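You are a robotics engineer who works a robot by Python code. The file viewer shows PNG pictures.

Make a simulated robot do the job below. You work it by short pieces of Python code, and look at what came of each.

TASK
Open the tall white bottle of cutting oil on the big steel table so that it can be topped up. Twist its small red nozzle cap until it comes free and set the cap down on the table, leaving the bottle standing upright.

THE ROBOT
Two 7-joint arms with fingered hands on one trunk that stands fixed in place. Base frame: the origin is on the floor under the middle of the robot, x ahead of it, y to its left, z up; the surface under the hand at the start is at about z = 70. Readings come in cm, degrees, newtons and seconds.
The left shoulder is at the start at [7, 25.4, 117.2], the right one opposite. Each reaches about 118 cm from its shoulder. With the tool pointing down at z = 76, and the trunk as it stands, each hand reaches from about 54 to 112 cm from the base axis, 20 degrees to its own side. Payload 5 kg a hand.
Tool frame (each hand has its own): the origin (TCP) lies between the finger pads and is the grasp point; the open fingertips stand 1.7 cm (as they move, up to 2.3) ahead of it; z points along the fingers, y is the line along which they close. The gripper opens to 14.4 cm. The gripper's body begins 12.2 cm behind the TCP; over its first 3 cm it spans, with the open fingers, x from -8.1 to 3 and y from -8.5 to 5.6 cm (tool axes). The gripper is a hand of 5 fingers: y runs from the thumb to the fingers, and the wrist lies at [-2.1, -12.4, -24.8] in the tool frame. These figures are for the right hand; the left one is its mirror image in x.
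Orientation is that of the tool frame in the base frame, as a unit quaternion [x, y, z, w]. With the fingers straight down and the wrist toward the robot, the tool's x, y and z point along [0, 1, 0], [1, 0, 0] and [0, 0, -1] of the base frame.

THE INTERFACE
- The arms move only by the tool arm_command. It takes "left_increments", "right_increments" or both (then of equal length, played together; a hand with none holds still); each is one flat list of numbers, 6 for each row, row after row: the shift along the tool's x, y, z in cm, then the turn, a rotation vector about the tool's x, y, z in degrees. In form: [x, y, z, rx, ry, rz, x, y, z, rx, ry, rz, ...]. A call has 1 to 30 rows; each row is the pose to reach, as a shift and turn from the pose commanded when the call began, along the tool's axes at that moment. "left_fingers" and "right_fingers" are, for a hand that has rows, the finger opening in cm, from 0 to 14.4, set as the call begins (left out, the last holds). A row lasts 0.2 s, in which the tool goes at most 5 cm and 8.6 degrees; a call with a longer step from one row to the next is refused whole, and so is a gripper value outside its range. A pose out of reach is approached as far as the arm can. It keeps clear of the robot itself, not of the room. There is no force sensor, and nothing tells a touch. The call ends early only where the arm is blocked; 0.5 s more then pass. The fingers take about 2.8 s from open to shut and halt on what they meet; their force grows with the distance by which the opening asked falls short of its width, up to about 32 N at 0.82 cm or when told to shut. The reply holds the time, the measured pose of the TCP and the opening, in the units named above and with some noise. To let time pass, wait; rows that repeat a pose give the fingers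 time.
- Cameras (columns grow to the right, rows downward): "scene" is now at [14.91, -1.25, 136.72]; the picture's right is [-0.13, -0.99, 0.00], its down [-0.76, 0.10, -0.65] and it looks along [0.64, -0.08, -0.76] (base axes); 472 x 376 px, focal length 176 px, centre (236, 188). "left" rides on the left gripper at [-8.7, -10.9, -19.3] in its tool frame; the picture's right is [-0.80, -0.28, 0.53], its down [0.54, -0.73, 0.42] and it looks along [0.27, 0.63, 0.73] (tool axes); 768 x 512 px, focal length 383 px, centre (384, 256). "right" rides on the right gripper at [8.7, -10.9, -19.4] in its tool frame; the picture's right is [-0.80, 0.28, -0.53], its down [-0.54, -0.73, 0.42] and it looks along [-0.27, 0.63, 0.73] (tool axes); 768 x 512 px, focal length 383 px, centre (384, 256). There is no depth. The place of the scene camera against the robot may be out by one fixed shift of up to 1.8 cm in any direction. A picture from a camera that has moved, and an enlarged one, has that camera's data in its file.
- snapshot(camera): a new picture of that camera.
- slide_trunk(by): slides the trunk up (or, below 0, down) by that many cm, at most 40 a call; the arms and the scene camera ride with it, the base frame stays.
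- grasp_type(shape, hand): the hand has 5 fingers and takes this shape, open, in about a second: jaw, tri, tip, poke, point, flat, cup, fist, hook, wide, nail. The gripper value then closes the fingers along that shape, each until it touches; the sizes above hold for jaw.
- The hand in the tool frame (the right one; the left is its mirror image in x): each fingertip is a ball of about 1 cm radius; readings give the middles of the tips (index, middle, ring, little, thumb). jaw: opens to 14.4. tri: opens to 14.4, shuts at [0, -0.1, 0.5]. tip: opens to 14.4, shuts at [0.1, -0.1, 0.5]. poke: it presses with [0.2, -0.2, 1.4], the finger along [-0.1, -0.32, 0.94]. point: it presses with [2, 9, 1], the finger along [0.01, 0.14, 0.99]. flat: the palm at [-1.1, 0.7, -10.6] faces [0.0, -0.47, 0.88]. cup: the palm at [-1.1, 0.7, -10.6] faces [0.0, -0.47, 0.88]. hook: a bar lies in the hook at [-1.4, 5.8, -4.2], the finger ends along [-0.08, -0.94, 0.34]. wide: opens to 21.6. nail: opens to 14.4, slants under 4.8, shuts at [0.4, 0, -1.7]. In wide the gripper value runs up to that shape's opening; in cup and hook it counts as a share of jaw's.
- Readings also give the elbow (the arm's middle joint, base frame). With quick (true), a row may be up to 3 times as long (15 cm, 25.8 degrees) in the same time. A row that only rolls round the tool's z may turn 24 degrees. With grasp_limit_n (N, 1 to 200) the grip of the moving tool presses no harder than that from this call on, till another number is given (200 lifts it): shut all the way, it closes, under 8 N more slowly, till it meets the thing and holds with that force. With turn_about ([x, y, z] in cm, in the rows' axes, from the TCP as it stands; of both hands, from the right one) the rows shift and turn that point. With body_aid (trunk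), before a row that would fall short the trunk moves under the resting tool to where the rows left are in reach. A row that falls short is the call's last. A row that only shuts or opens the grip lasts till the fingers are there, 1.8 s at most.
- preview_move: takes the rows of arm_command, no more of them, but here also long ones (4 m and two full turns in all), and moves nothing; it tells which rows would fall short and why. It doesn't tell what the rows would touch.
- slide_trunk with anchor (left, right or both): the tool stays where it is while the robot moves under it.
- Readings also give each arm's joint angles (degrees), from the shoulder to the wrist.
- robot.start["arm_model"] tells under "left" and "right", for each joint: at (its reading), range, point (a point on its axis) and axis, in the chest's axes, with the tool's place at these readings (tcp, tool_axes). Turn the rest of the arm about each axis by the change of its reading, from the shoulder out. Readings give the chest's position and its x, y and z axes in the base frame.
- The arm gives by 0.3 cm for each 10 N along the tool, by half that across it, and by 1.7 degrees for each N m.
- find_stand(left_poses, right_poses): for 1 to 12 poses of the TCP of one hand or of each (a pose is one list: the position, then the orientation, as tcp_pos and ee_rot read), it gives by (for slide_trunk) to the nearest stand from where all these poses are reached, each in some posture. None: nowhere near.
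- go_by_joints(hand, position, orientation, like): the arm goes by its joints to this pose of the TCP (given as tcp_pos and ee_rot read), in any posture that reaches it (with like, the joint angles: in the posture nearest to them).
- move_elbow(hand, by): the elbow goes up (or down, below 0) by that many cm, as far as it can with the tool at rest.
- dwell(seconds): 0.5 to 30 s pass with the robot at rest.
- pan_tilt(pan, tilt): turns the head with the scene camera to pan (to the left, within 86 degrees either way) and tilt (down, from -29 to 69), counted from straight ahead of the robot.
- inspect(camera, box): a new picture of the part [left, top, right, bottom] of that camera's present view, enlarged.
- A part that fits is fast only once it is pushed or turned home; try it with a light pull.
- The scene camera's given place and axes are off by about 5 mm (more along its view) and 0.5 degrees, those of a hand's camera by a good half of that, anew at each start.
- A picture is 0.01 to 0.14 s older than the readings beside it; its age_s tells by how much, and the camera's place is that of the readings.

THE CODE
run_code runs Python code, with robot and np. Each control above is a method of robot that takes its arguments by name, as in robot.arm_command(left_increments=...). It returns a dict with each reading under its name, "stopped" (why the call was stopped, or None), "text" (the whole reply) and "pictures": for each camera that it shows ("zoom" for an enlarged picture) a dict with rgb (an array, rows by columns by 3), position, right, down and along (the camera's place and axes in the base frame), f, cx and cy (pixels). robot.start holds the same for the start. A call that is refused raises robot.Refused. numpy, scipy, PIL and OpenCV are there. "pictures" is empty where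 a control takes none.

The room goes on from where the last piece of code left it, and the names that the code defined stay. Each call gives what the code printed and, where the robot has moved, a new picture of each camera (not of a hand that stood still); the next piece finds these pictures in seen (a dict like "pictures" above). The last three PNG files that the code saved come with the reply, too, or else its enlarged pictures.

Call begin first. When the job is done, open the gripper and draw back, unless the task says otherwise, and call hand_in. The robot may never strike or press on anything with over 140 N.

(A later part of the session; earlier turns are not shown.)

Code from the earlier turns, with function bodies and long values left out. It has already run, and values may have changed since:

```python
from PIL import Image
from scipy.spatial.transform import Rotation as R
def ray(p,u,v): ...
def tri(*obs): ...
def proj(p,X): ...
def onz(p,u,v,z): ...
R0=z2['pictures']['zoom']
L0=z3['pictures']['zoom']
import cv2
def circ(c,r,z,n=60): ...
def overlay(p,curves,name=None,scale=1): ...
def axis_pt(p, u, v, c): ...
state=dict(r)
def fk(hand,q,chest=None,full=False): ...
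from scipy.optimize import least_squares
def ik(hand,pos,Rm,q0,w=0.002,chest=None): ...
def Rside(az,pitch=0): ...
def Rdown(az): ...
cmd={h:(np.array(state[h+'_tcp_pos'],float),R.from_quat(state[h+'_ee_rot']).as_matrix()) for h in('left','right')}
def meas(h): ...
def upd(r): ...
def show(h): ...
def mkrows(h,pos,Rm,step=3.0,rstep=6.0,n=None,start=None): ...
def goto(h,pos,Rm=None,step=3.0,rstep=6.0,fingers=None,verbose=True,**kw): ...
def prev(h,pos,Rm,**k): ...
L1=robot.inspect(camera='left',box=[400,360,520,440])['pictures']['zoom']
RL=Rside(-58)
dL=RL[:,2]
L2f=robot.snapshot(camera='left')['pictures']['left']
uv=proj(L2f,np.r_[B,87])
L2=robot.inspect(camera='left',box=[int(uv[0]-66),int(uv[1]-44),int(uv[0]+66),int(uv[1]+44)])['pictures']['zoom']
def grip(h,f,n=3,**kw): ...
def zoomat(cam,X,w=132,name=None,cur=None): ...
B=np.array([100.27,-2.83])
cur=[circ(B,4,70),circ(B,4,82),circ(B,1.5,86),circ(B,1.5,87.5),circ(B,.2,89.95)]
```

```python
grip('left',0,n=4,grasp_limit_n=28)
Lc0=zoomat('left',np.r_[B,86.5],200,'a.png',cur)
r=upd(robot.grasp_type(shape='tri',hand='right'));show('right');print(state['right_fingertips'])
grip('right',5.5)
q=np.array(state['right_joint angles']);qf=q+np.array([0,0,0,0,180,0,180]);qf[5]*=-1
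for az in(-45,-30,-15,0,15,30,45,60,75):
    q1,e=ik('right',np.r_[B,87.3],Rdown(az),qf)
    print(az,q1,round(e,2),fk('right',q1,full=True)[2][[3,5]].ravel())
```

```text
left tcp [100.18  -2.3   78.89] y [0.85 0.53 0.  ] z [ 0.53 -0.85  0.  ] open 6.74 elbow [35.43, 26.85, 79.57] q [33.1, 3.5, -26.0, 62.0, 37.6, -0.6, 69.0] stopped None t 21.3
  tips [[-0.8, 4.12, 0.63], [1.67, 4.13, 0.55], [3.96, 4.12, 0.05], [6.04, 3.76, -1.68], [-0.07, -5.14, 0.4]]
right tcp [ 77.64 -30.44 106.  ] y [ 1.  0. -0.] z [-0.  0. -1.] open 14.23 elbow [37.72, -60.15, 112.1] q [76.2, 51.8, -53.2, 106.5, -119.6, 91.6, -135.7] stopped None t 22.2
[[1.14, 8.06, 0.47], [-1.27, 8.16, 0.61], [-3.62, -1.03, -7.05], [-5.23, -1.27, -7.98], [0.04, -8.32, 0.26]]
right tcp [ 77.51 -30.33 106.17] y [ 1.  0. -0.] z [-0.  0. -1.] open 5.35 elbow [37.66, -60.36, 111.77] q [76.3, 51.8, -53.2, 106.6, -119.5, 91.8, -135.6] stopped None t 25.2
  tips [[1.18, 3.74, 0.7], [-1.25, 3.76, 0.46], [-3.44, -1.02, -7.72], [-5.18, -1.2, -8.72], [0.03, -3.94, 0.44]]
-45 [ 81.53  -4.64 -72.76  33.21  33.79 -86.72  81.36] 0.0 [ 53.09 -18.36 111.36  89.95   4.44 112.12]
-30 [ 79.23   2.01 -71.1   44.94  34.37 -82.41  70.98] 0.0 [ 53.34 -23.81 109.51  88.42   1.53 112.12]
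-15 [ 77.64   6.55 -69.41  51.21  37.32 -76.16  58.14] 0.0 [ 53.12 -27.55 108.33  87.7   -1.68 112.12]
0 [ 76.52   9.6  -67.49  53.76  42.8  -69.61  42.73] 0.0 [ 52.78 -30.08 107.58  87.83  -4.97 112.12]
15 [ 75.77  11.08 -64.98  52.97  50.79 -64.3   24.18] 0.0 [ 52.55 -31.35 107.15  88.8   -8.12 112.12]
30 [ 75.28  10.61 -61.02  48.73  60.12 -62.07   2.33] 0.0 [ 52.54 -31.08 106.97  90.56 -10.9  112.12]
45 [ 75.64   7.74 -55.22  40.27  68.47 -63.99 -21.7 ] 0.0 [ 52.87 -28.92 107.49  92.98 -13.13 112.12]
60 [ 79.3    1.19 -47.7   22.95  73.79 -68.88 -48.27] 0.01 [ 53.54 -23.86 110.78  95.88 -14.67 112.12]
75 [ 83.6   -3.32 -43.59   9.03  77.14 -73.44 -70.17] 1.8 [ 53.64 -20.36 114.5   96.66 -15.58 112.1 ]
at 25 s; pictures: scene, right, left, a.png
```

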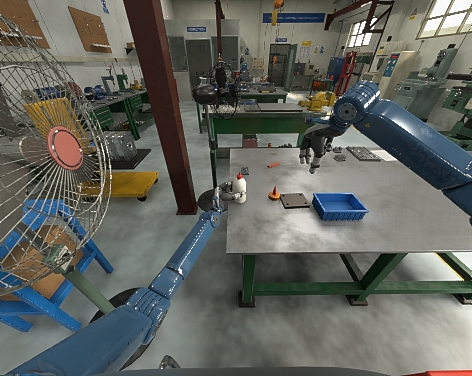

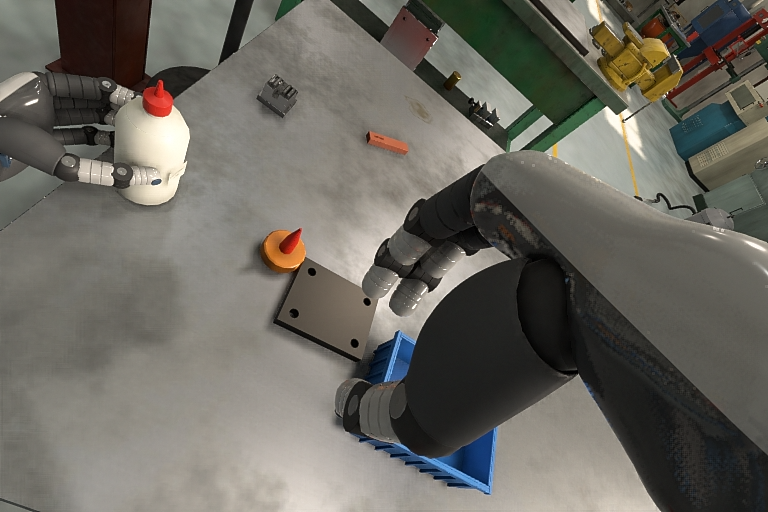

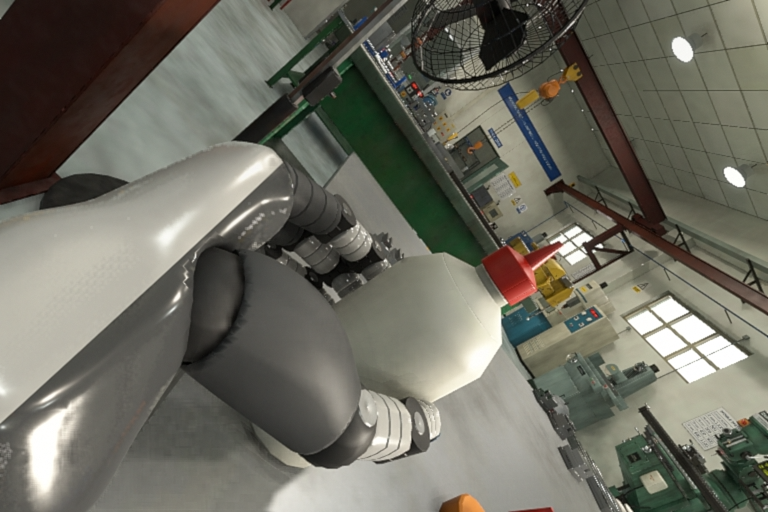

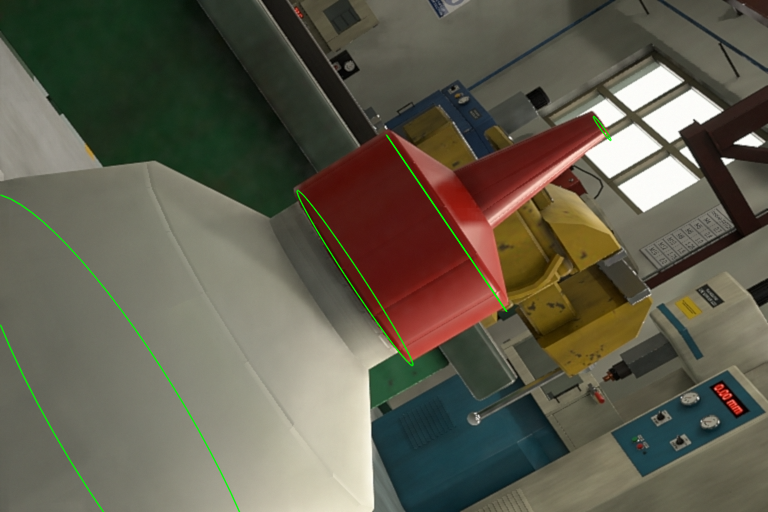

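```python
tp=np.array([80,-30,106.]);q1,e=ik('right',tp,Rdown(0),qf);print(q1,e)
try:
    r=upd(robot.go_by_joints(hand='right',position=tp.tolist(),orientation=R.from_matrix(Rdown(0)).as_quat().tolist(),like=q1.tolist()))
    cmd['right']=(tp,Rdown(0))
except robot.Refused as ex: print('refused',ex)
show('right');show('left');print(state['chest position'])
```

```text
[ 76.73  49.09 -54.28 101.65  59.09 -90.32  42.29] 6.771419093481716e-05
right tcp [ 80.01 -30.05 105.97] y [ 1. -0.  0.] z [ 0.  0. -1.] open 5.35 elbow [39.34, -58.95, 111.22] q [75.8, 49.0, -52.2, 102.7, 58.5, -91.5, 42.5] stopped None t 32.5
left tcp [100.2   -2.26  78.87] y [0.85 0.53 0.  ] z [ 0.53 -0.85  0.  ] open 6.7 elbow [34.84, 26.84, 79.74] q [33.0, 3.5, -25.7, 62.1, 38.6, -0.9, 67.6] stopped None t 32.5
[0.78, -0.18, 117.1]
at 33 s; pictures: scene, right
```

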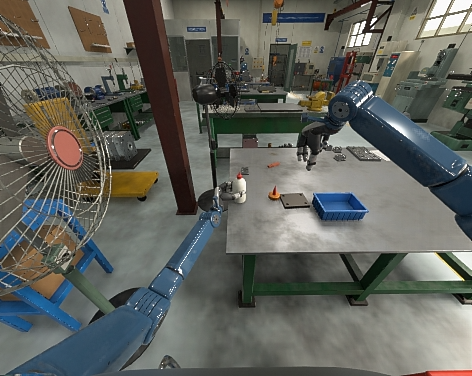

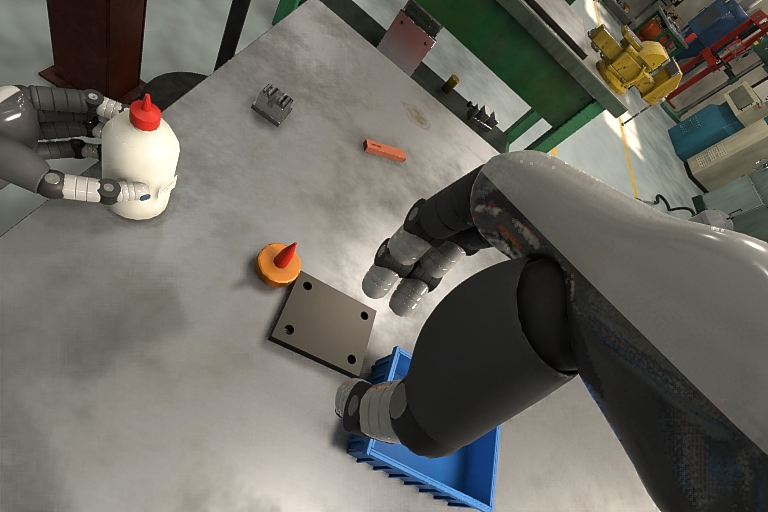

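```python
prev('right',np.r_[B,97],Rdown(-35))
goto('right',np.r_[B,97],Rdown(-35),step=2.5)
goto('right',np.r_[B,92.5],Rdown(-35),step=1.5)
show('left')
Rc1=zoomat('right',np.r_[B,88],200,'a.png',cur);Lc1=zoomat('left',np.r_[B,89],300,'b.png',cur)
```

```text
12 every row is in reach
right fingertips at the last pose, as now bent (base frame): [[104.0, -4.0, 96.4], [102.6, -5.9, 96.5], [97.4, -5.1, 104.8], [96.3, -6.4, 105.7], [97.1, -0.6, 96.5]]
right tcp [100.23  -2.82  97.04] y [ 0.82 -0.57  0.  ] z [ 0.  0. -1.] open 5.35 elbow [53.75, -22.96, 113.96] q [84.3, 0.7, -65.1, 45.5, 32.0, -91.9, 71.3] stopped None t 36.8
right tcp [100.13  -2.68  92.65] y [ 0.82 -0.57  0.  ] z [ 0.  0. -1.] open 5.35 elbow [53.11, -23.33, 111.47] q [81.4, 1.2, -66.3, 46.2, 31.2, -89.8, 73.0] stopped None t 38.1
left tcp [100.07  -2.12  78.9 ] y [0.85 0.53 0.  ] z [ 0.53 -0.85  0.  ] open 6.7 elbow [35.36, 26.5, 79.7] q [32.9, 3.4, -25.5, 62.3, 40.3, -1.0, 65.7] stopped None t 38.1
at 38 s; pictures: scene, right, a.png, b.png
```

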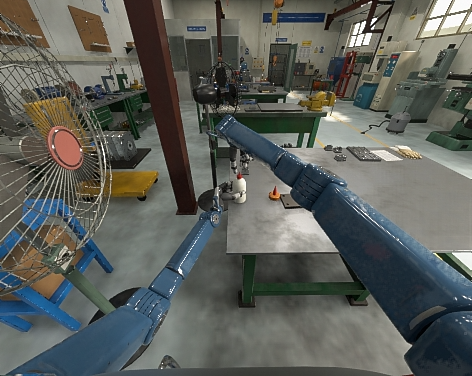

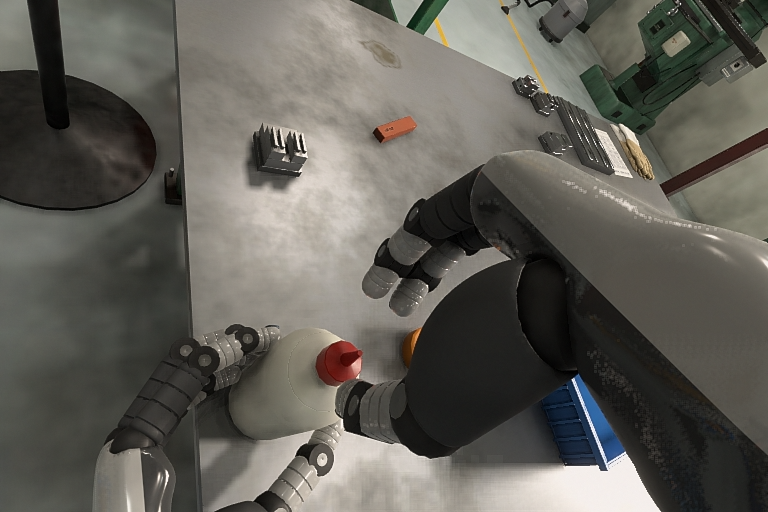

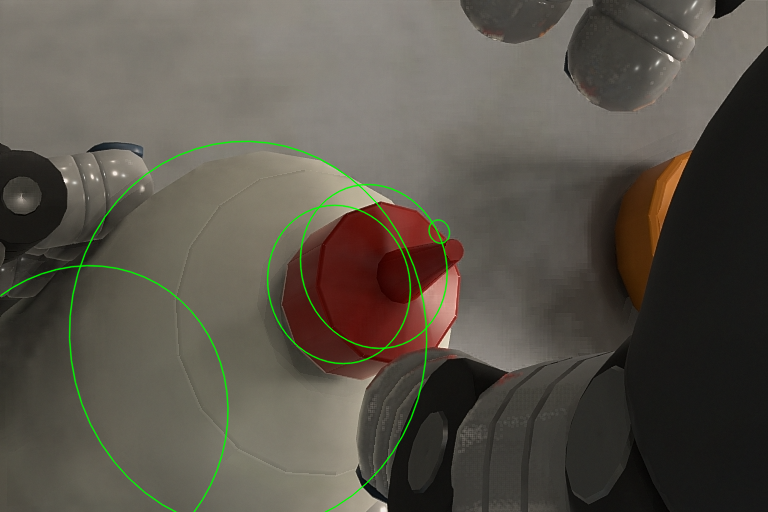

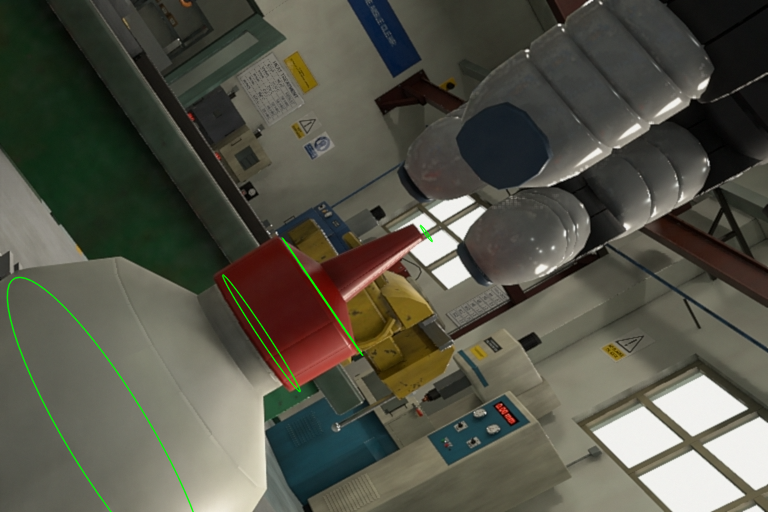

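```python
print(tri((Rc1,455,251),(Lc1,420,231)))
def tipsb(h):
    p,Rm=meas(h);return p+np.array(state[h+'_fingertips'])@Rm.T
def ball(p,X,r):
    d=X-p['position'];d/=np.linalg.norm(d);a=np.cross(d,[0,0,1.]);a/=np.linalg.norm(a);b=np.cross(d,a)
    t=np.linspace(0,2*np.pi,40)[:,None];return X+r*(np.cos(t)*a+np.sin(t)*b)
T=tipsb('right');print(T)
Rc2=zoomat('right',np.r_[B,92],280)
overlay(Rc2,[ball(Rc2,T[i],1.0 if i<4 else 1.15) for i in(0,1,4)]+cur,'a.png')
overlay(Lc1,[ball(Lc1,T[i],1.0 if i<4 else 1.15) for i in(0,1,4)]+cur,'b.png')
Sc=zoomat('scene',np.r_[B,89],78)
overlay(Sc,[ball(Sc,T[i],1.0 if i<4 else 1.15) for i in(0,1,4)]+cur,'c.png',2);
```

```text
(array([100.  ,  -2.82,  89.95]), [0.24, 0.24])
[[103.87  -3.86  91.96]
 [102.5   -5.86  92.19]
 [ 97.3   -4.93 100.36]
 [ 96.15  -6.25 101.35]
 [ 96.92  -0.4   92.2 ]]
at 38 s; pictures: a.png, b.png, c.png
```

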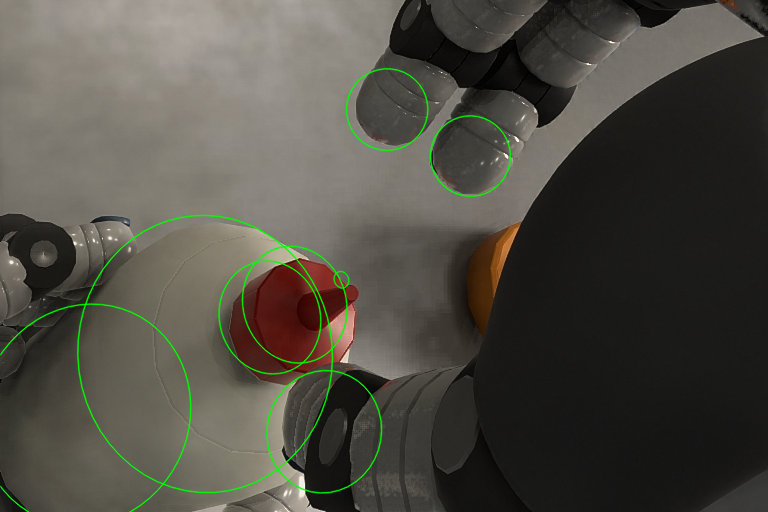

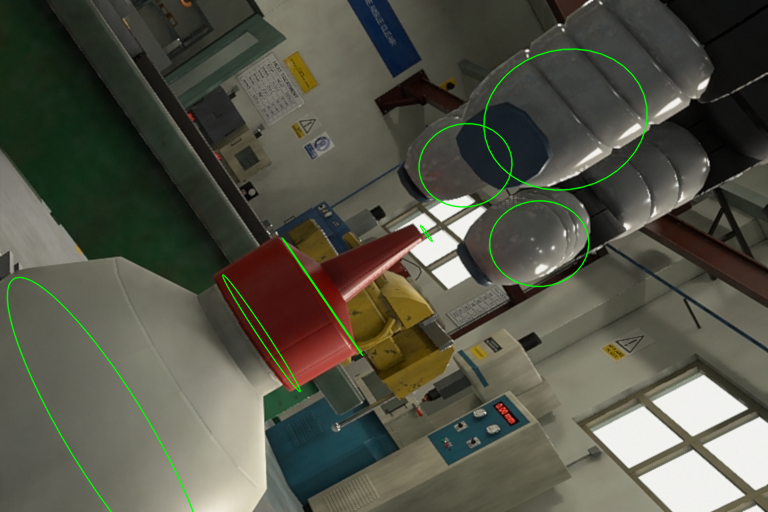

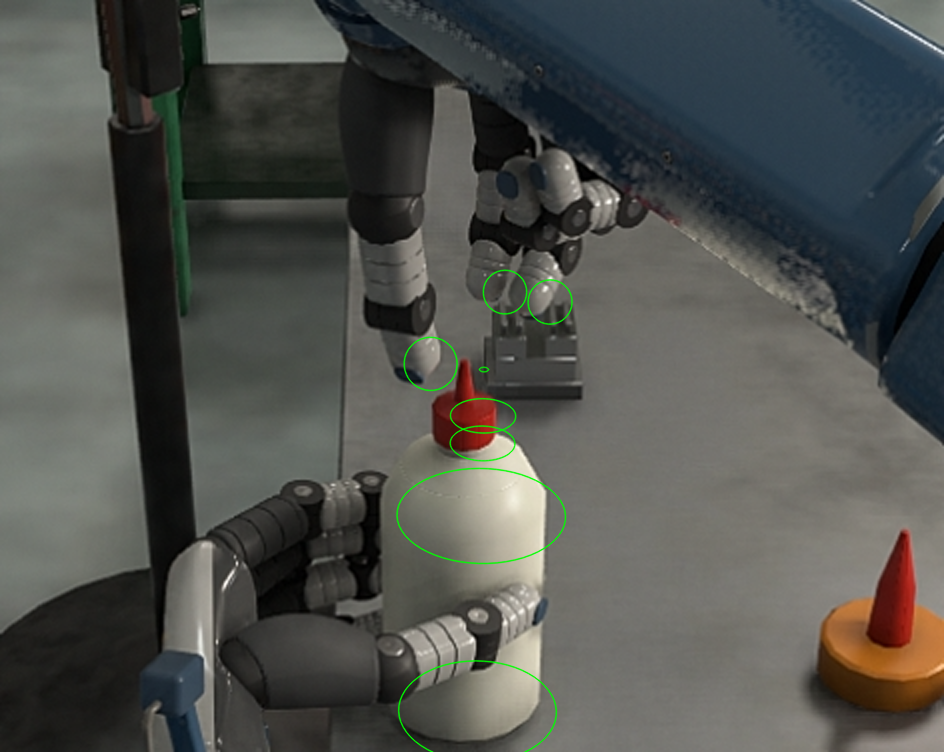

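```python
C=np.array([100.0,-2.8])
goto('right',np.r_[C,87.3],Rdown(-35),step=1.0)
zoomat('left',np.r_[C,87.5],260,'a.png')
grip('right',0,n=6,grasp_limit_n=6)
print(tipsb('right'));show('left')
zoomat('left',np.r_[C,87.5],260,'b.png');zoomat('right',np.r_[C,87],200,'c.png');
```

```text
right tcp [100.14  -2.92  87.23] y [ 0.82 -0.57  0.  ] z [ 0. -0. -1.] open 5.35 elbow [53.0, -23.54, 108.74] q [77.9, 1.2, -66.7, 46.0, 29.1, -87.2, 74.5] stopped None t 39.7
right tcp [100.17  -2.91  87.23] y [ 0.82 -0.57  0.  ] z [ 0.  0. -1.] open 2.22 elbow [53.0, -23.54, 108.74] q [77.9, 1.3, -66.7, 46.1, 29.1, -87.1, 74.5] stopped None t 42.3
  tips [[1.24, 1.63, 0.58], [-1.16, 1.81, 0.65], [-3.52, -0.95, -8.69], [-5.21, -0.97, -9.56], [0.05, -2.7, 0.48]]
[[102.22  -2.83  86.65]
 [100.99  -4.9   86.58]
 [ 97.35  -5.25  95.91]
 [ 96.37  -6.63  96.78]
 [ 97.99  -1.32  86.75]]
left tcp [100.05  -2.13  78.87] y [0.85 0.53 0.  ] z [ 0.53 -0.85  0.  ] open 6.58 elbow [35.19, 26.92, 79.69] q [32.9, 3.4, -25.6, 62.3, 40.3, -1.0, 65.8] stopped None t 42.3
at 42 s; pictures: scene, right, a.png, b.png, c.png
```

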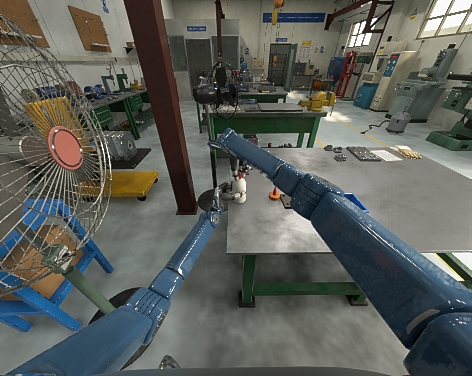

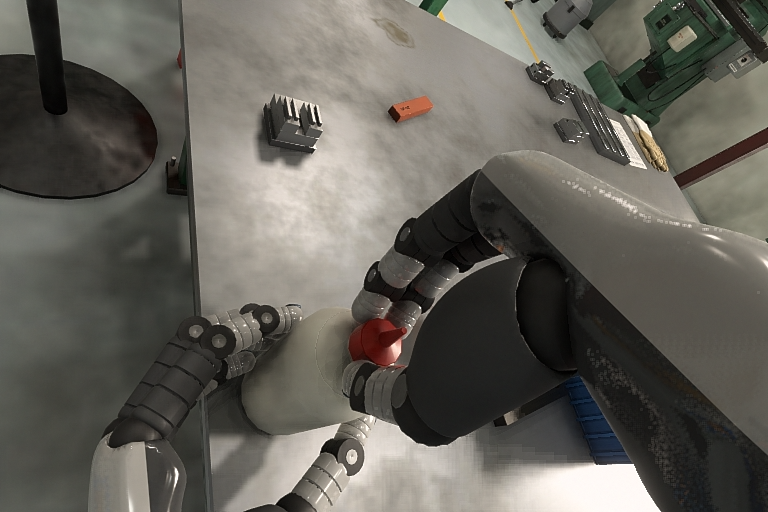

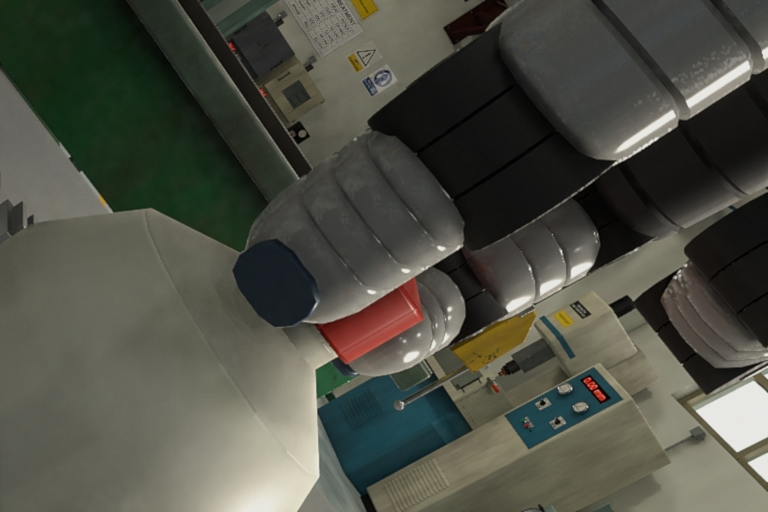

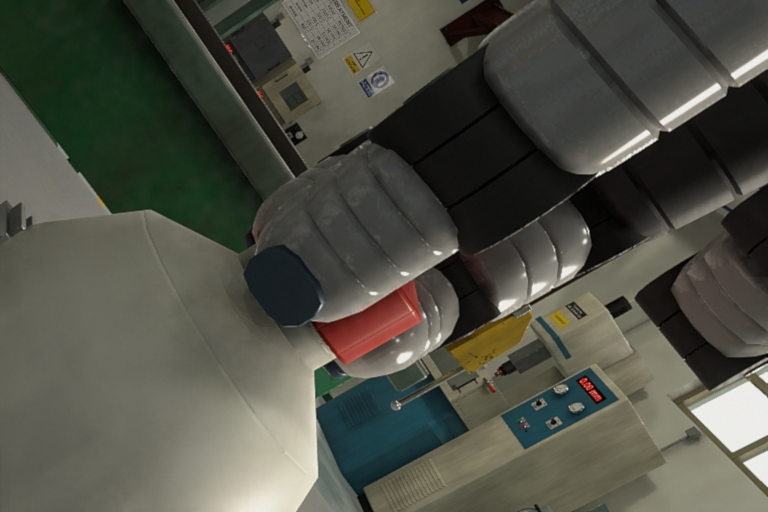

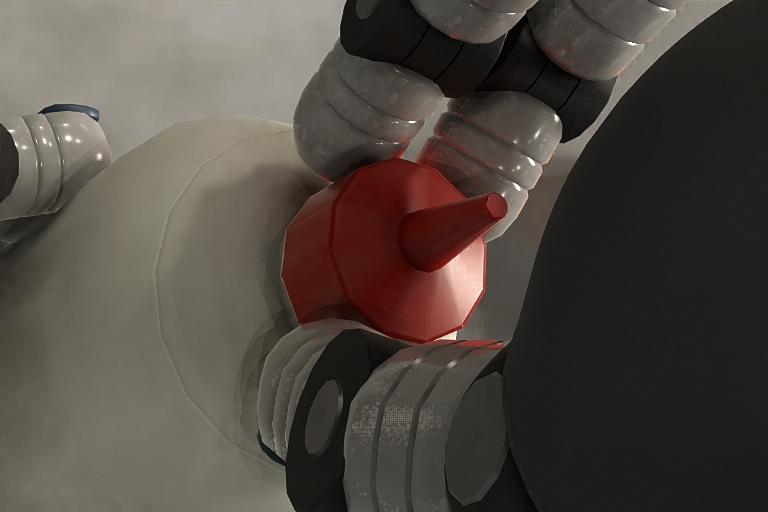

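```python
def capcentre():
    t=np.array(state['right_fingertips'])[[0,1,4],:2]
    s=least_squares(lambda x:np.linalg.norm(t-x[:2],axis=1)-x[2]-np.array([0,0,.1]),[0,0,2.4]).x
    p,Rm=meas('right');return s,(p+Rm@np.r_[s[:2],0])
def twist(deg,off,rise=0.0,rstep=4.0,**kw):
    p0,R0_=cmd['right'];off=np.array(off,float);n=int(np.ceil(abs(deg)/rstep));rows=[]
    for i in range(1,n+1):
        Rr=R.from_rotvec([0,0,-np.radians(deg)*i/n]).as_matrix()
        d=off-Rr@off+np.array([0,0,-rise*i/n]);rows+=list(map(float,np.r_[d,0,0,-deg*i/n]))
    r=upd(robot.arm_command(right_increments=rows,**kw))
    if r['stopped']: cmd['right']=meas('right');print('STOPPED',r['text'])
    else: cmd['right']=(p0+R0_@d,R0_@Rr)
    show('right');return r
def azr():
    y=meas('right')[1][:,1];return round(float(np.degrees(np.arctan2(y[1],y[0]))),1)
def capR(): return robot.inspect(camera='right',box=[310,285,460,385])['pictures']['zoom']
def capL(): return robot.inspect(camera='left',box=[400,170,640,330])['pictures']['zoom']
def labS(): return robot.inspect(camera='scene',box=[200,155,278,217])['pictures']['zoom']
def sheet(ps,name,cols=2,w=576):
    ims=[cv2.resize(p['rgb'],(w,int(w*2/3)),interpolation=cv2.INTER_AREA) for p in ps]
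    while len(ims)%cols: ims.append(np.zeros_like(ims[0]))
    Image.fromarray(np.vstack([np.hstack(ims[i:i+cols]) for i in range(0,len(ims),cols)])).save(name)
grip('right',0,n=4,grasp_limit_n=32)
s,cc=capcentre();print(s,cc)
a0,b0,c0=capR(),capL(),labS()
twist(25,[s[0],s[1],0],rise=0.02,rstep=3)
print(azr(),capcentre(),state['right_fingertips']);show('left');print(state['left_fingertips'])
a1,b1,c1=capR(),capL(),labS()
sheet([a0,a1,b0,b1,c0,c1],'a.png')
```

```text
right tcp [100.15  -2.87  87.23] y [ 0.82 -0.57 -0.  ] z [-0.  0. -1.] open 1.83 elbow [53.22, -23.16, 108.57] q [77.9, 1.2, -66.7, 46.1, 29.2, -87.1, 74.5] stopped None t 43.2
  tips [[1.23, 1.41, 0.6], [-1.31, 1.7, 0.64], [-3.47, -0.73, -9.22], [-5.25, -0.79, -9.91], [0.06, -2.5, 0.38]]
[-0.24 -0.22  2.2 ] [99.83 -2.94 87.23]
right tcp [100.05  -2.79  87.29] y [ 0.98 -0.19  0.  ] z [ 0. -0. -1.] open 1.58 elbow [52.42, -29.25, 107.68] q [76.0, 8.4, -66.4, 55.6, 36.0, -76.5, 54.3] stopped None t 45.6
-10.9 (array([ 0.13, -0.24,  2.15]), array([99.84, -2.62, 87.29])) [[1.24, 1.6, 0.52], [-1.21, 1.44, 0.49], [-3.62, -0.6, -9.31], [-5.19, -0.8, -10.02], [0.82, -2.38, 0.41]]
left tcp [100.07  -2.09  78.83] y [0.84 0.54 0.  ] z [ 0.54 -0.84  0.  ] open 6.58 elbow [34.73, 26.23, 79.61] q [32.4, 2.6, -24.2, 62.1, 39.5, -0.9, 65.0] stopped None t 45.6
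[[-0.95, 4.12, 0.62], [1.59, 4.19, 0.47], [3.9, 3.96, 0.03], [6.12, 3.77, -1.68], [-0.11, -5.32, 0.41]]
at 46 s; pictures: scene, right, a.png
```

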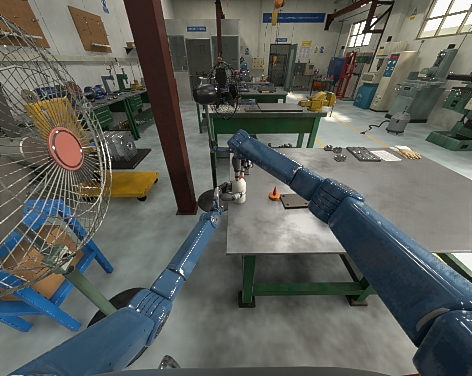

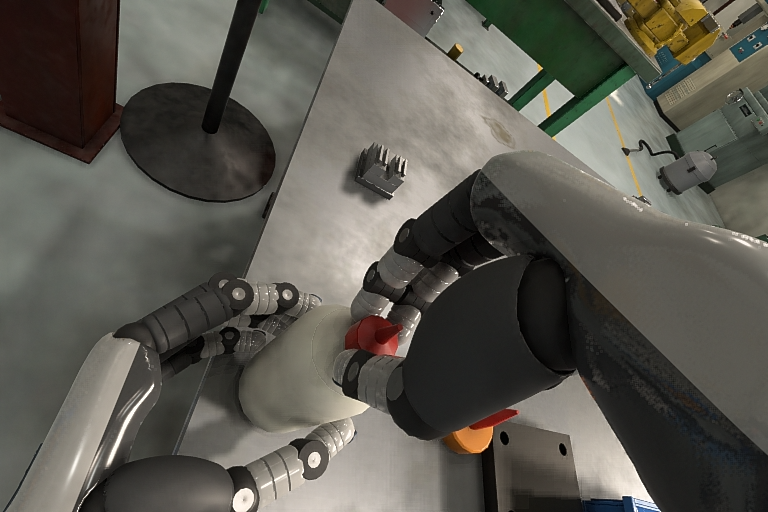

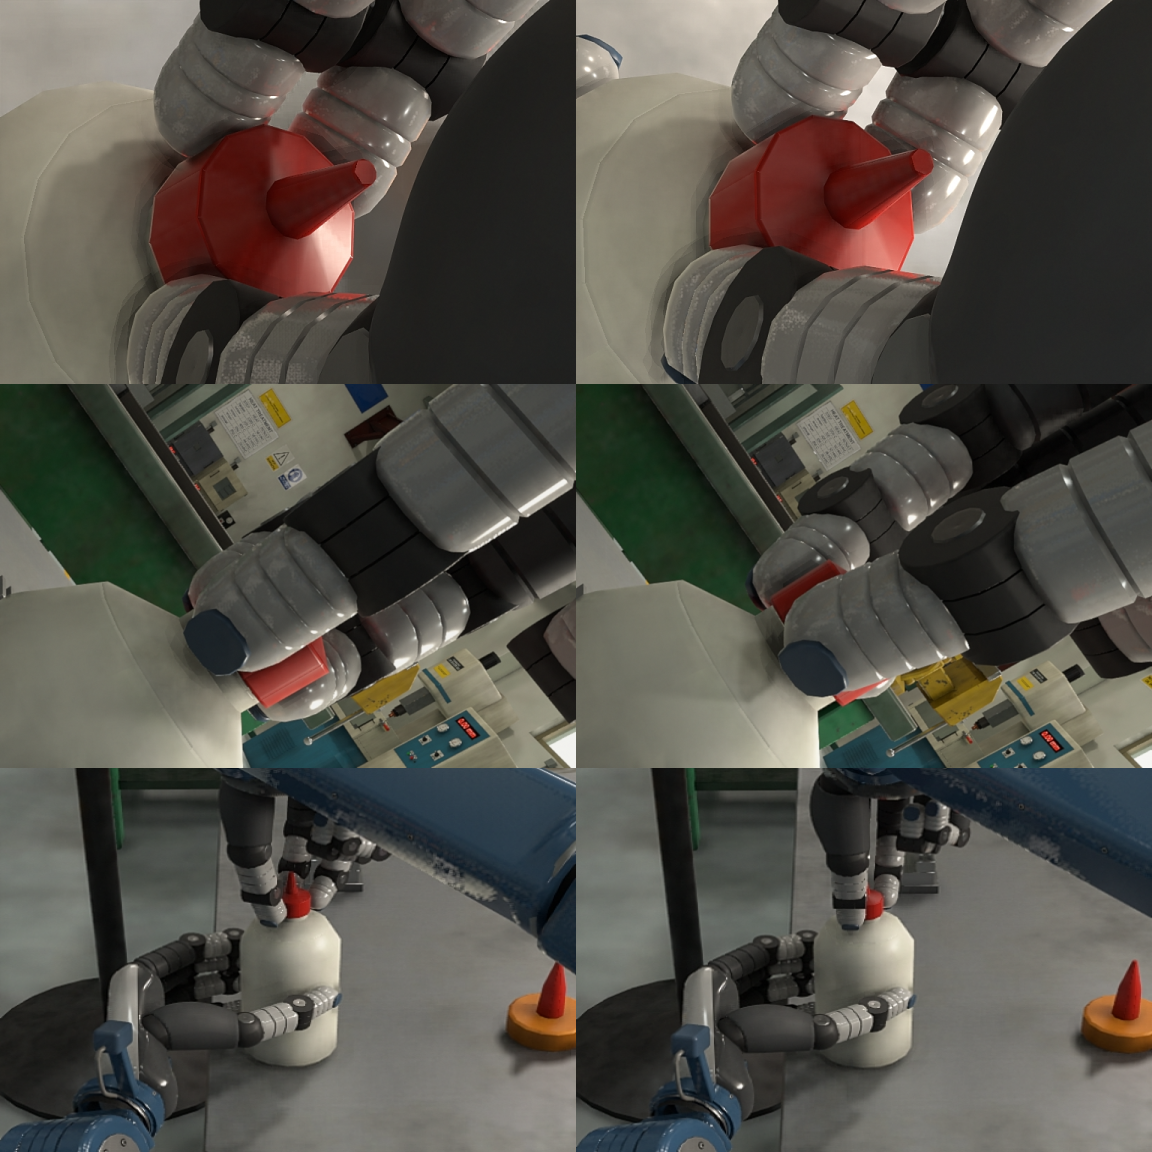

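```python
off=[-0.15,-0.25,0]
twist(15,off,rise=0.0,rstep=2.5)
print(azr(),capcentre(),state['right_fingertips']);show('left');print(state['left_fingertips'])
a2,b2,c2=capR(),capL(),labS()
sheet([a1,a2,b1,b2,c1,c2],'a.png')
```

```text
right tcp [99.95 -2.64 87.44] y [1.   0.07 0.  ] z [ 0. -0. -1.] open 1.58 elbow [52.34, -31.6, 107.47] q [76.1, 11.4, -66.8, 57.2, 44.1, -69.3, 39.2] stopped None t 47.2
4.3 (array([ 0.01, -0.13,  2.12]), array([99.82, -2.64, 87.44])) [[1.24, 1.6, 0.52], [-1.45, 1.41, 0.56], [-3.62, -0.6, -9.31], [-5.19, -0.8, -10.02], [0.46, -2.3, 0.34]]
left tcp [100.09  -2.05  78.8 ] y [0.84 0.54 0.  ] z [ 0.54 -0.84  0.  ] open 6.59 elbow [34.64, 25.54, 79.2] q [32.0, 1.9, -23.0, 62.5, 42.7, -1.6, 60.5] stopped None t 47.2
[[-0.95, 4.12, 0.62], [1.49, 4.04, 0.54], [3.9, 3.96, 0.03], [6.12, 3.77, -1.68], [-0.11, -5.32, 0.41]]
at 47 s; pictures: scene, right, a.png
```

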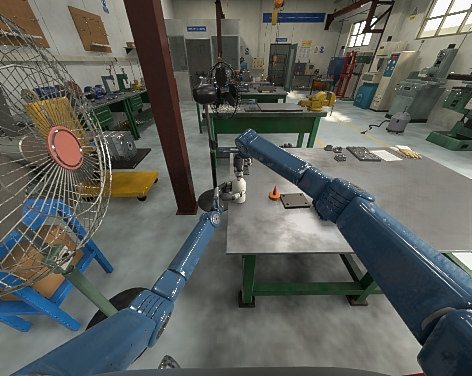

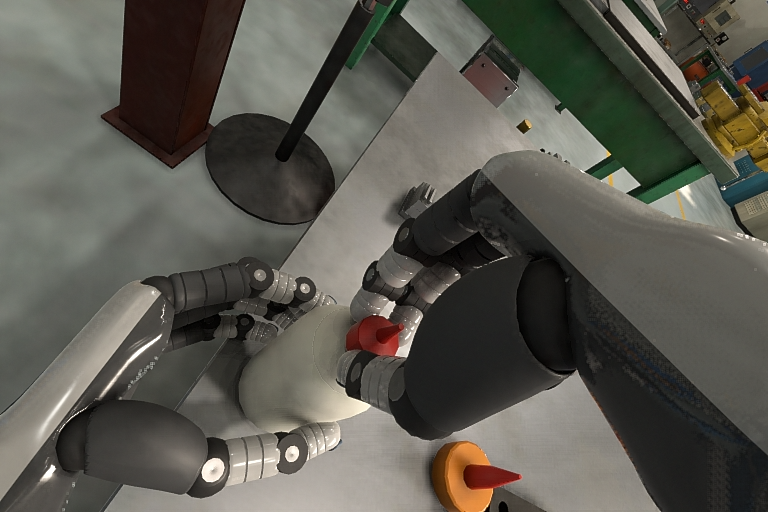

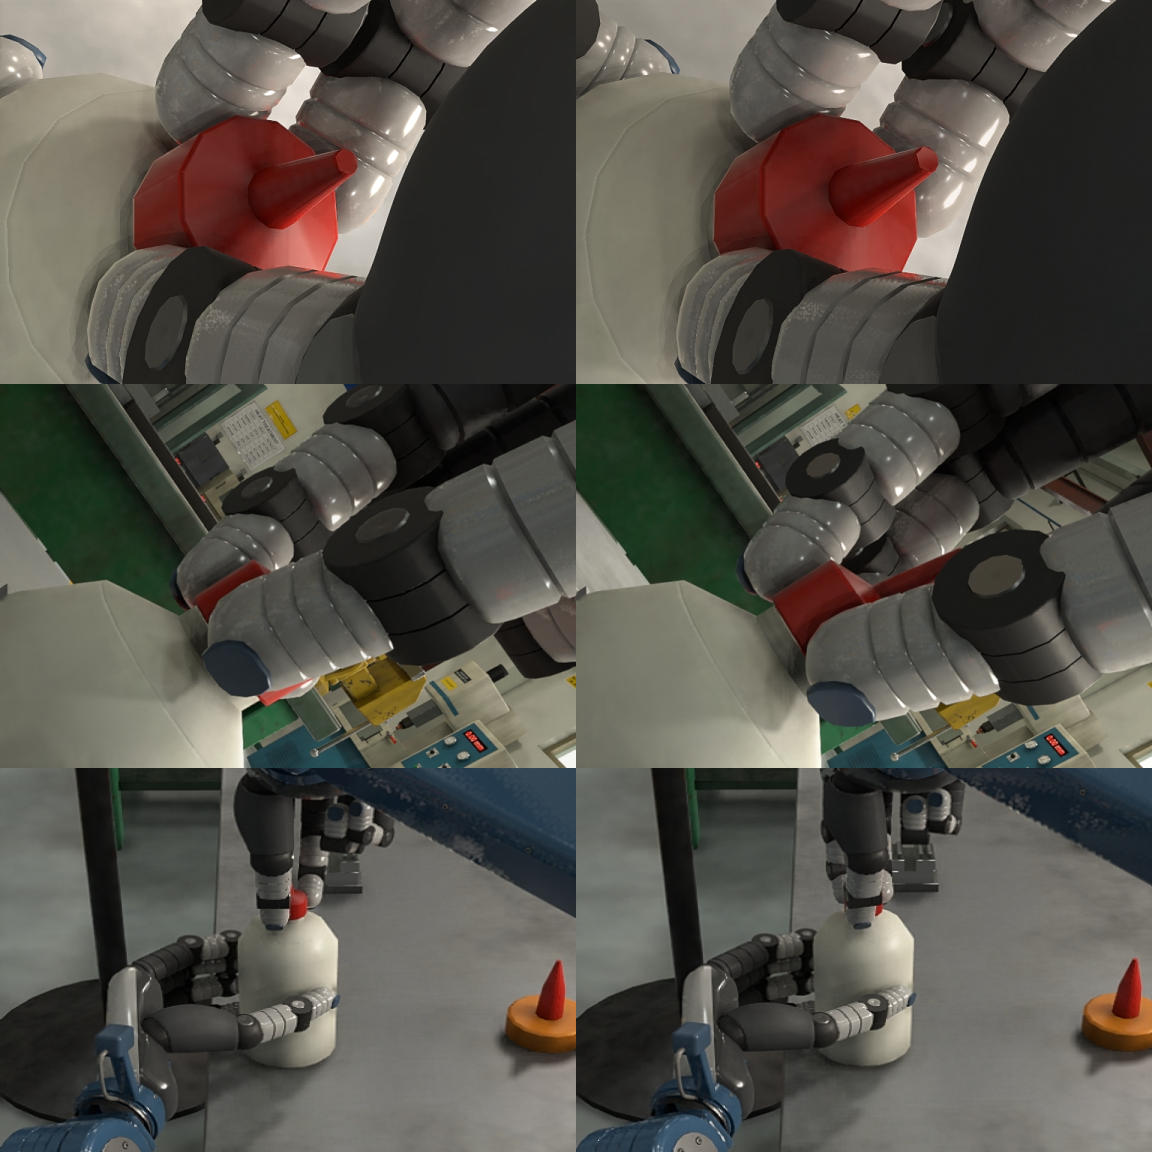

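```python
off=[-0.05,-0.18,0]
twist(42,off,rise=0.03,rstep=3.5)
print(azr(),capcentre(),state['right_fingertips']);show('left');print(state['left_fingertips'])
a3,b3,c3=capR(),capL(),labS()
sheet([a2,a3,b2,b3,c2,c3],'a.png')
```

```text
right tcp [99.81 -2.56 87.39] y [ 0.68  0.73 -0.  ] z [-0. -0. -1.] open 1.64 elbow [52.72, -30.12, 107.41] q [76.0, 9.7, -57.8, 44.0, 71.2, -64.3, -21.3] stopped None t 49.9
47.0 (array([-0.09, -0.15,  2.16]), array([99.78, -2.73, 87.39])) [[1.2, 1.58, 0.6], [-1.5, 1.49, 0.49], [-3.62, -0.6, -9.31], [-5.19, -0.8, -10.02], [0.26, -2.38, 0.38]]
left tcp [100.07  -2.31  78.78] y [0.85 0.53 0.  ] z [ 0.53 -0.85  0.  ] open 6.53 elbow [34.95, 26.78, 79.34] q [32.8, 3.4, -25.4, 62.4, 44.1, -1.0, 61.9] stopped None t 49.9
[[-0.95, 4.12, 0.62], [1.56, 4.13, 0.68], [3.9, 3.96, 0.03], [5.94, 3.79, -1.73], [-0.01, -5.2, 0.45]]
at 50 s; pictures: scene, right, a.png
```

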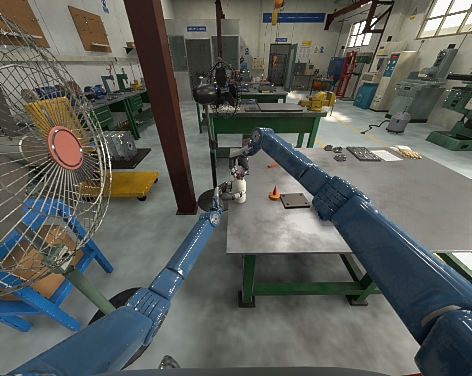

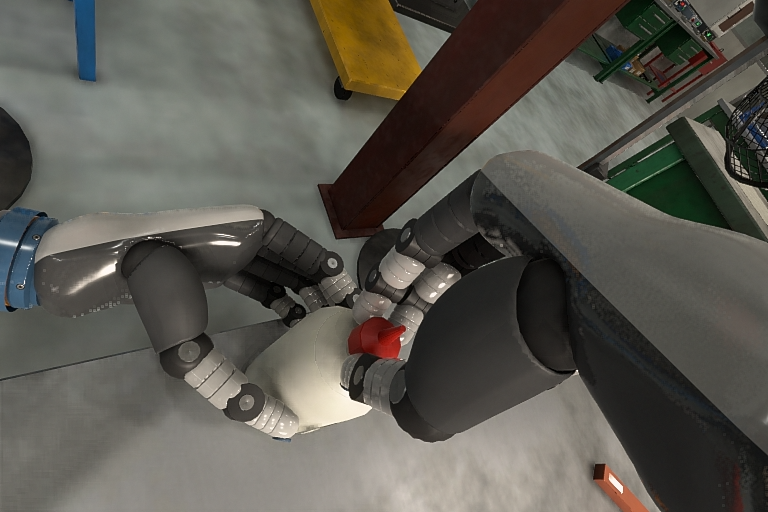

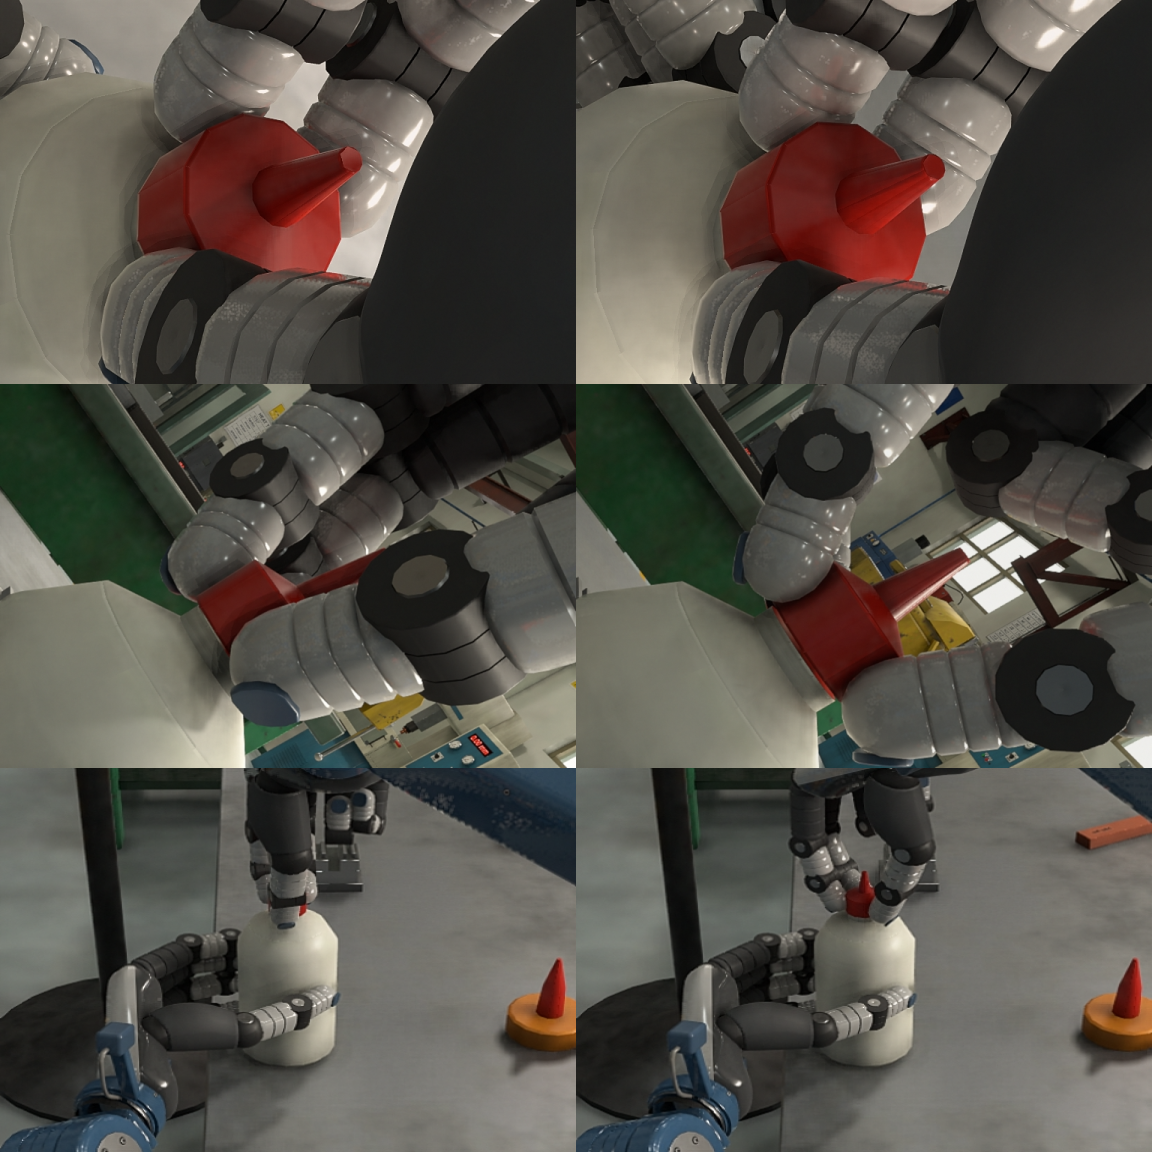

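```python
Cc=np.array([99.82,-2.75]);zc=87.35
def rback(zc):
    grip('right',4.6,n=5)
    b=capL()
    off=np.array([-0.1,-0.2,0])
    Rm=Rdown(-35);goto('right',np.r_[Cc,zc]-Rm@off,Rm,rstep=7)
    return b
def stroke(zc,N=16,deg=82,rise=0.08):
    b=rback(zc)
    grip('right',0,n=6,grasp_limit_n=N)
    s,cc=capcentre();print(s,cc)
    a_=capR()
    twist(deg,[np.clip(s[0],-.25,.1),np.clip(s[1],-.35,0),0],rise=rise,rstep=4.5)
    print(azr(),capcentre(),state['right_fingertips']);show('left')
    return [a_,capR(),b,capL()]
ps=stroke(87.35);sheet(ps,'a.png')
```

```text
right tcp [99.83 -2.53 87.39] y [0.68 0.73 0.  ] z [ 0. -0. -1.] open 4.7 elbow [52.69, -30.47, 107.83] q [75.9, 9.8, -57.8, 44.2, 71.1, -64.2, -21.1] stopped None t 52.1
  tips [[1.21, 3.35, 0.59], [-1.31, 3.3, 0.61], [-3.56, -1.05, -7.75], [-5.09, -1.19, -8.84], [0.0, -3.57, 0.39]]
right tcp [99.95 -2.87 87.36] y [ 0.82 -0.57 -0.  ] z [-0. -0. -1.] open 4.7 elbow [53.55, -23.18, 108.99] q [78.7, 1.4, -68.5, 45.9, 30.9, -86.8, 74.8] stopped None t 55.1
right tcp [100.02  -2.76  87.28] y [ 0.82 -0.57 -0.  ] z [-0. -0. -1.] open 2.02 elbow [53.13, -23.18, 109.26] q [78.7, 1.3, -68.4, 45.8, 30.9, -86.8, 74.8] stopped None t 57.6
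  tips [[1.25, 1.6, 0.46], [-1.16, 1.68, 0.56], [-3.48, -0.91, -8.98], [-5.2, -0.87, -9.81], [0.04, -2.46, 0.39]]
[-0.02 -0.18  2.18] [99.87 -2.67 87.28]
right tcp [100.    -2.57  87.55] y [ 0.68  0.73 -0.  ] z [-0.  0. -1.] open 1.95 elbow [52.79, -30.24, 107.93] q [76.5, 9.6, -58.6, 43.3, 72.3, -63.9, -21.7] stopped None t 61.9
47.0 (array([-0.26, -0.17,  2.21]), array([100.08,  -2.87,  87.55])) [[1.18, 1.51, 0.5], [-1.35, 1.76, 0.68], [-3.5, -0.67, -9.33], [-5.23, -0.79, -9.99], [0.04, -2.46, 0.39]]
left tcp [100.22  -2.23  79.04] y [0.85 0.53 0.  ] z [ 0.53 -0.85  0.  ] open 6.57 elbow [35.04, 26.52, 79.42] q [32.8, 3.1, -25.0, 62.2, 47.9, -1.2, 57.6] stopped None t 61.9
at 62 s; pictures: scene, right, a.png
```

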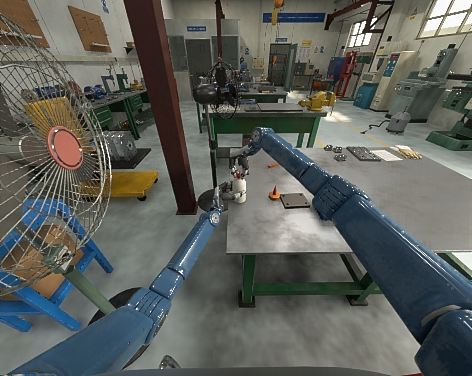

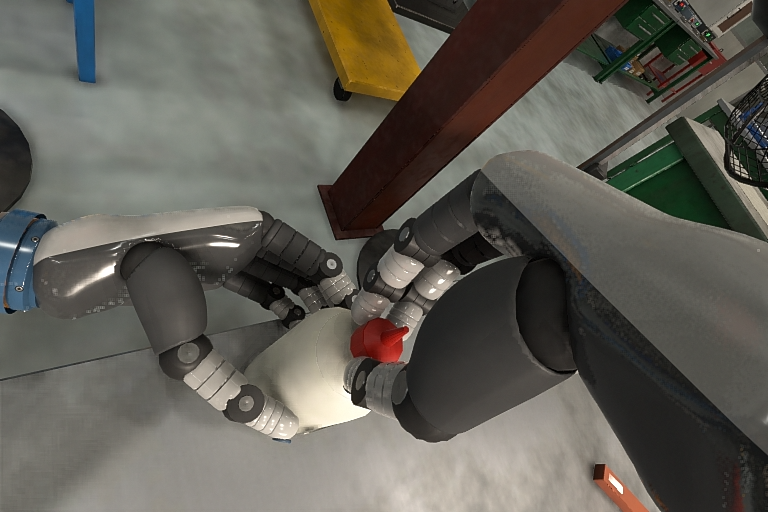

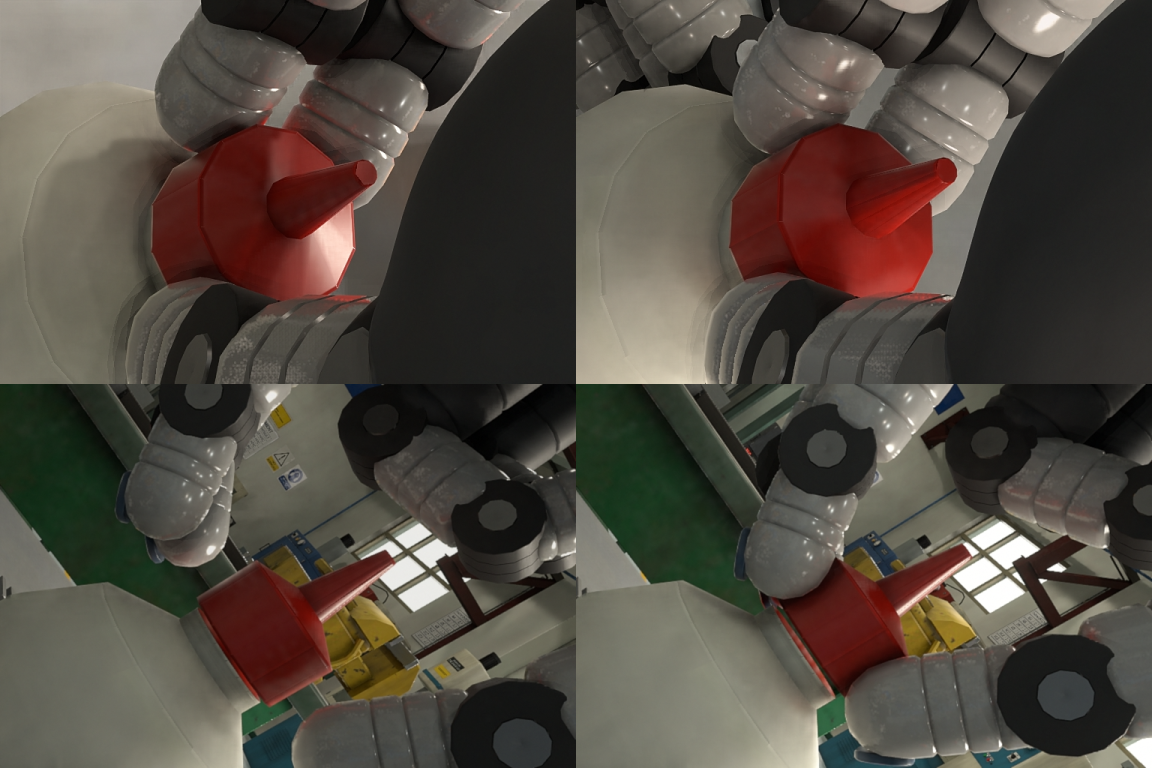

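```python
Cc=np.array([99.87,-2.73])
ps=stroke(87.45);sheet(ps,'a.png')
```

```text
right tcp [100.03  -2.57  87.57] y [ 0.68  0.73 -0.  ] z [-0.  0. -1.] open 4.55 elbow [52.79, -30.24, 107.93] q [76.5, 9.6, -58.6, 43.2, 72.3, -63.9, -21.6] stopped None t 64.0
  tips [[1.24, 3.29, 0.65], [-1.25, 3.29, 0.58], [-3.56, -0.93, -7.87], [-5.22, -1.06, -8.82], [0.04, -3.38, 0.35]]
right tcp [100.08  -2.67  87.37] y [ 0.82 -0.57  0.  ] z [ 0.  0. -1.] open 4.55 elbow [53.08, -23.31, 109.51] q [79.2, 1.5, -70.0, 45.8, 32.4, -86.2, 75.4] stopped None t 67.5
right tcp [100.11  -2.6   87.28] y [ 0.82 -0.57  0.  ] z [ 0.  0. -1.] open 1.98 elbow [53.25, -23.36, 109.47] q [79.1, 1.7, -70.0, 46.2, 32.4, -86.3, 75.5] stopped None t 70.7
  tips [[1.29, 1.47, 0.56], [-1.32, 1.95, 0.47], [-3.57, -0.65, -9.25], [-5.25, -0.69, -10.05], [0.05, -2.43, 0.38]]
[-0.35 -0.1   2.27] [99.83 -2.83 87.28]
right tcp [99.77 -2.63 87.5 ] y [ 0.68  0.73 -0.  ] z [-0. -0. -1.] open 1.88 elbow [52.67, -30.38, 108.09] q [76.5, 10.0, -59.1, 44.2, 72.3, -64.1, -20.9] stopped None t 75.0
46.9 (array([-0.33, -0.06,  2.24]), array([99.97, -2.9 , 87.5 ])) [[1.33, 1.44, 0.58], [-1.32, 1.95, 0.47], [-3.49, -0.61, -9.29], [-5.25, -0.69, -10.05], [-0.01, -2.37, 0.37]]
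left tcp [100.18  -2.36  78.87] y [0.85 0.53 0.01] z [ 0.53 -0.85  0.  ] open 6.58 elbow [35.01, 26.29, 79.24] q [32.8, 3.0, -24.9, 62.2, 52.1, -1.2, 53.3] stopped None t 75.0
at 75 s; pictures: scene, a.png
```

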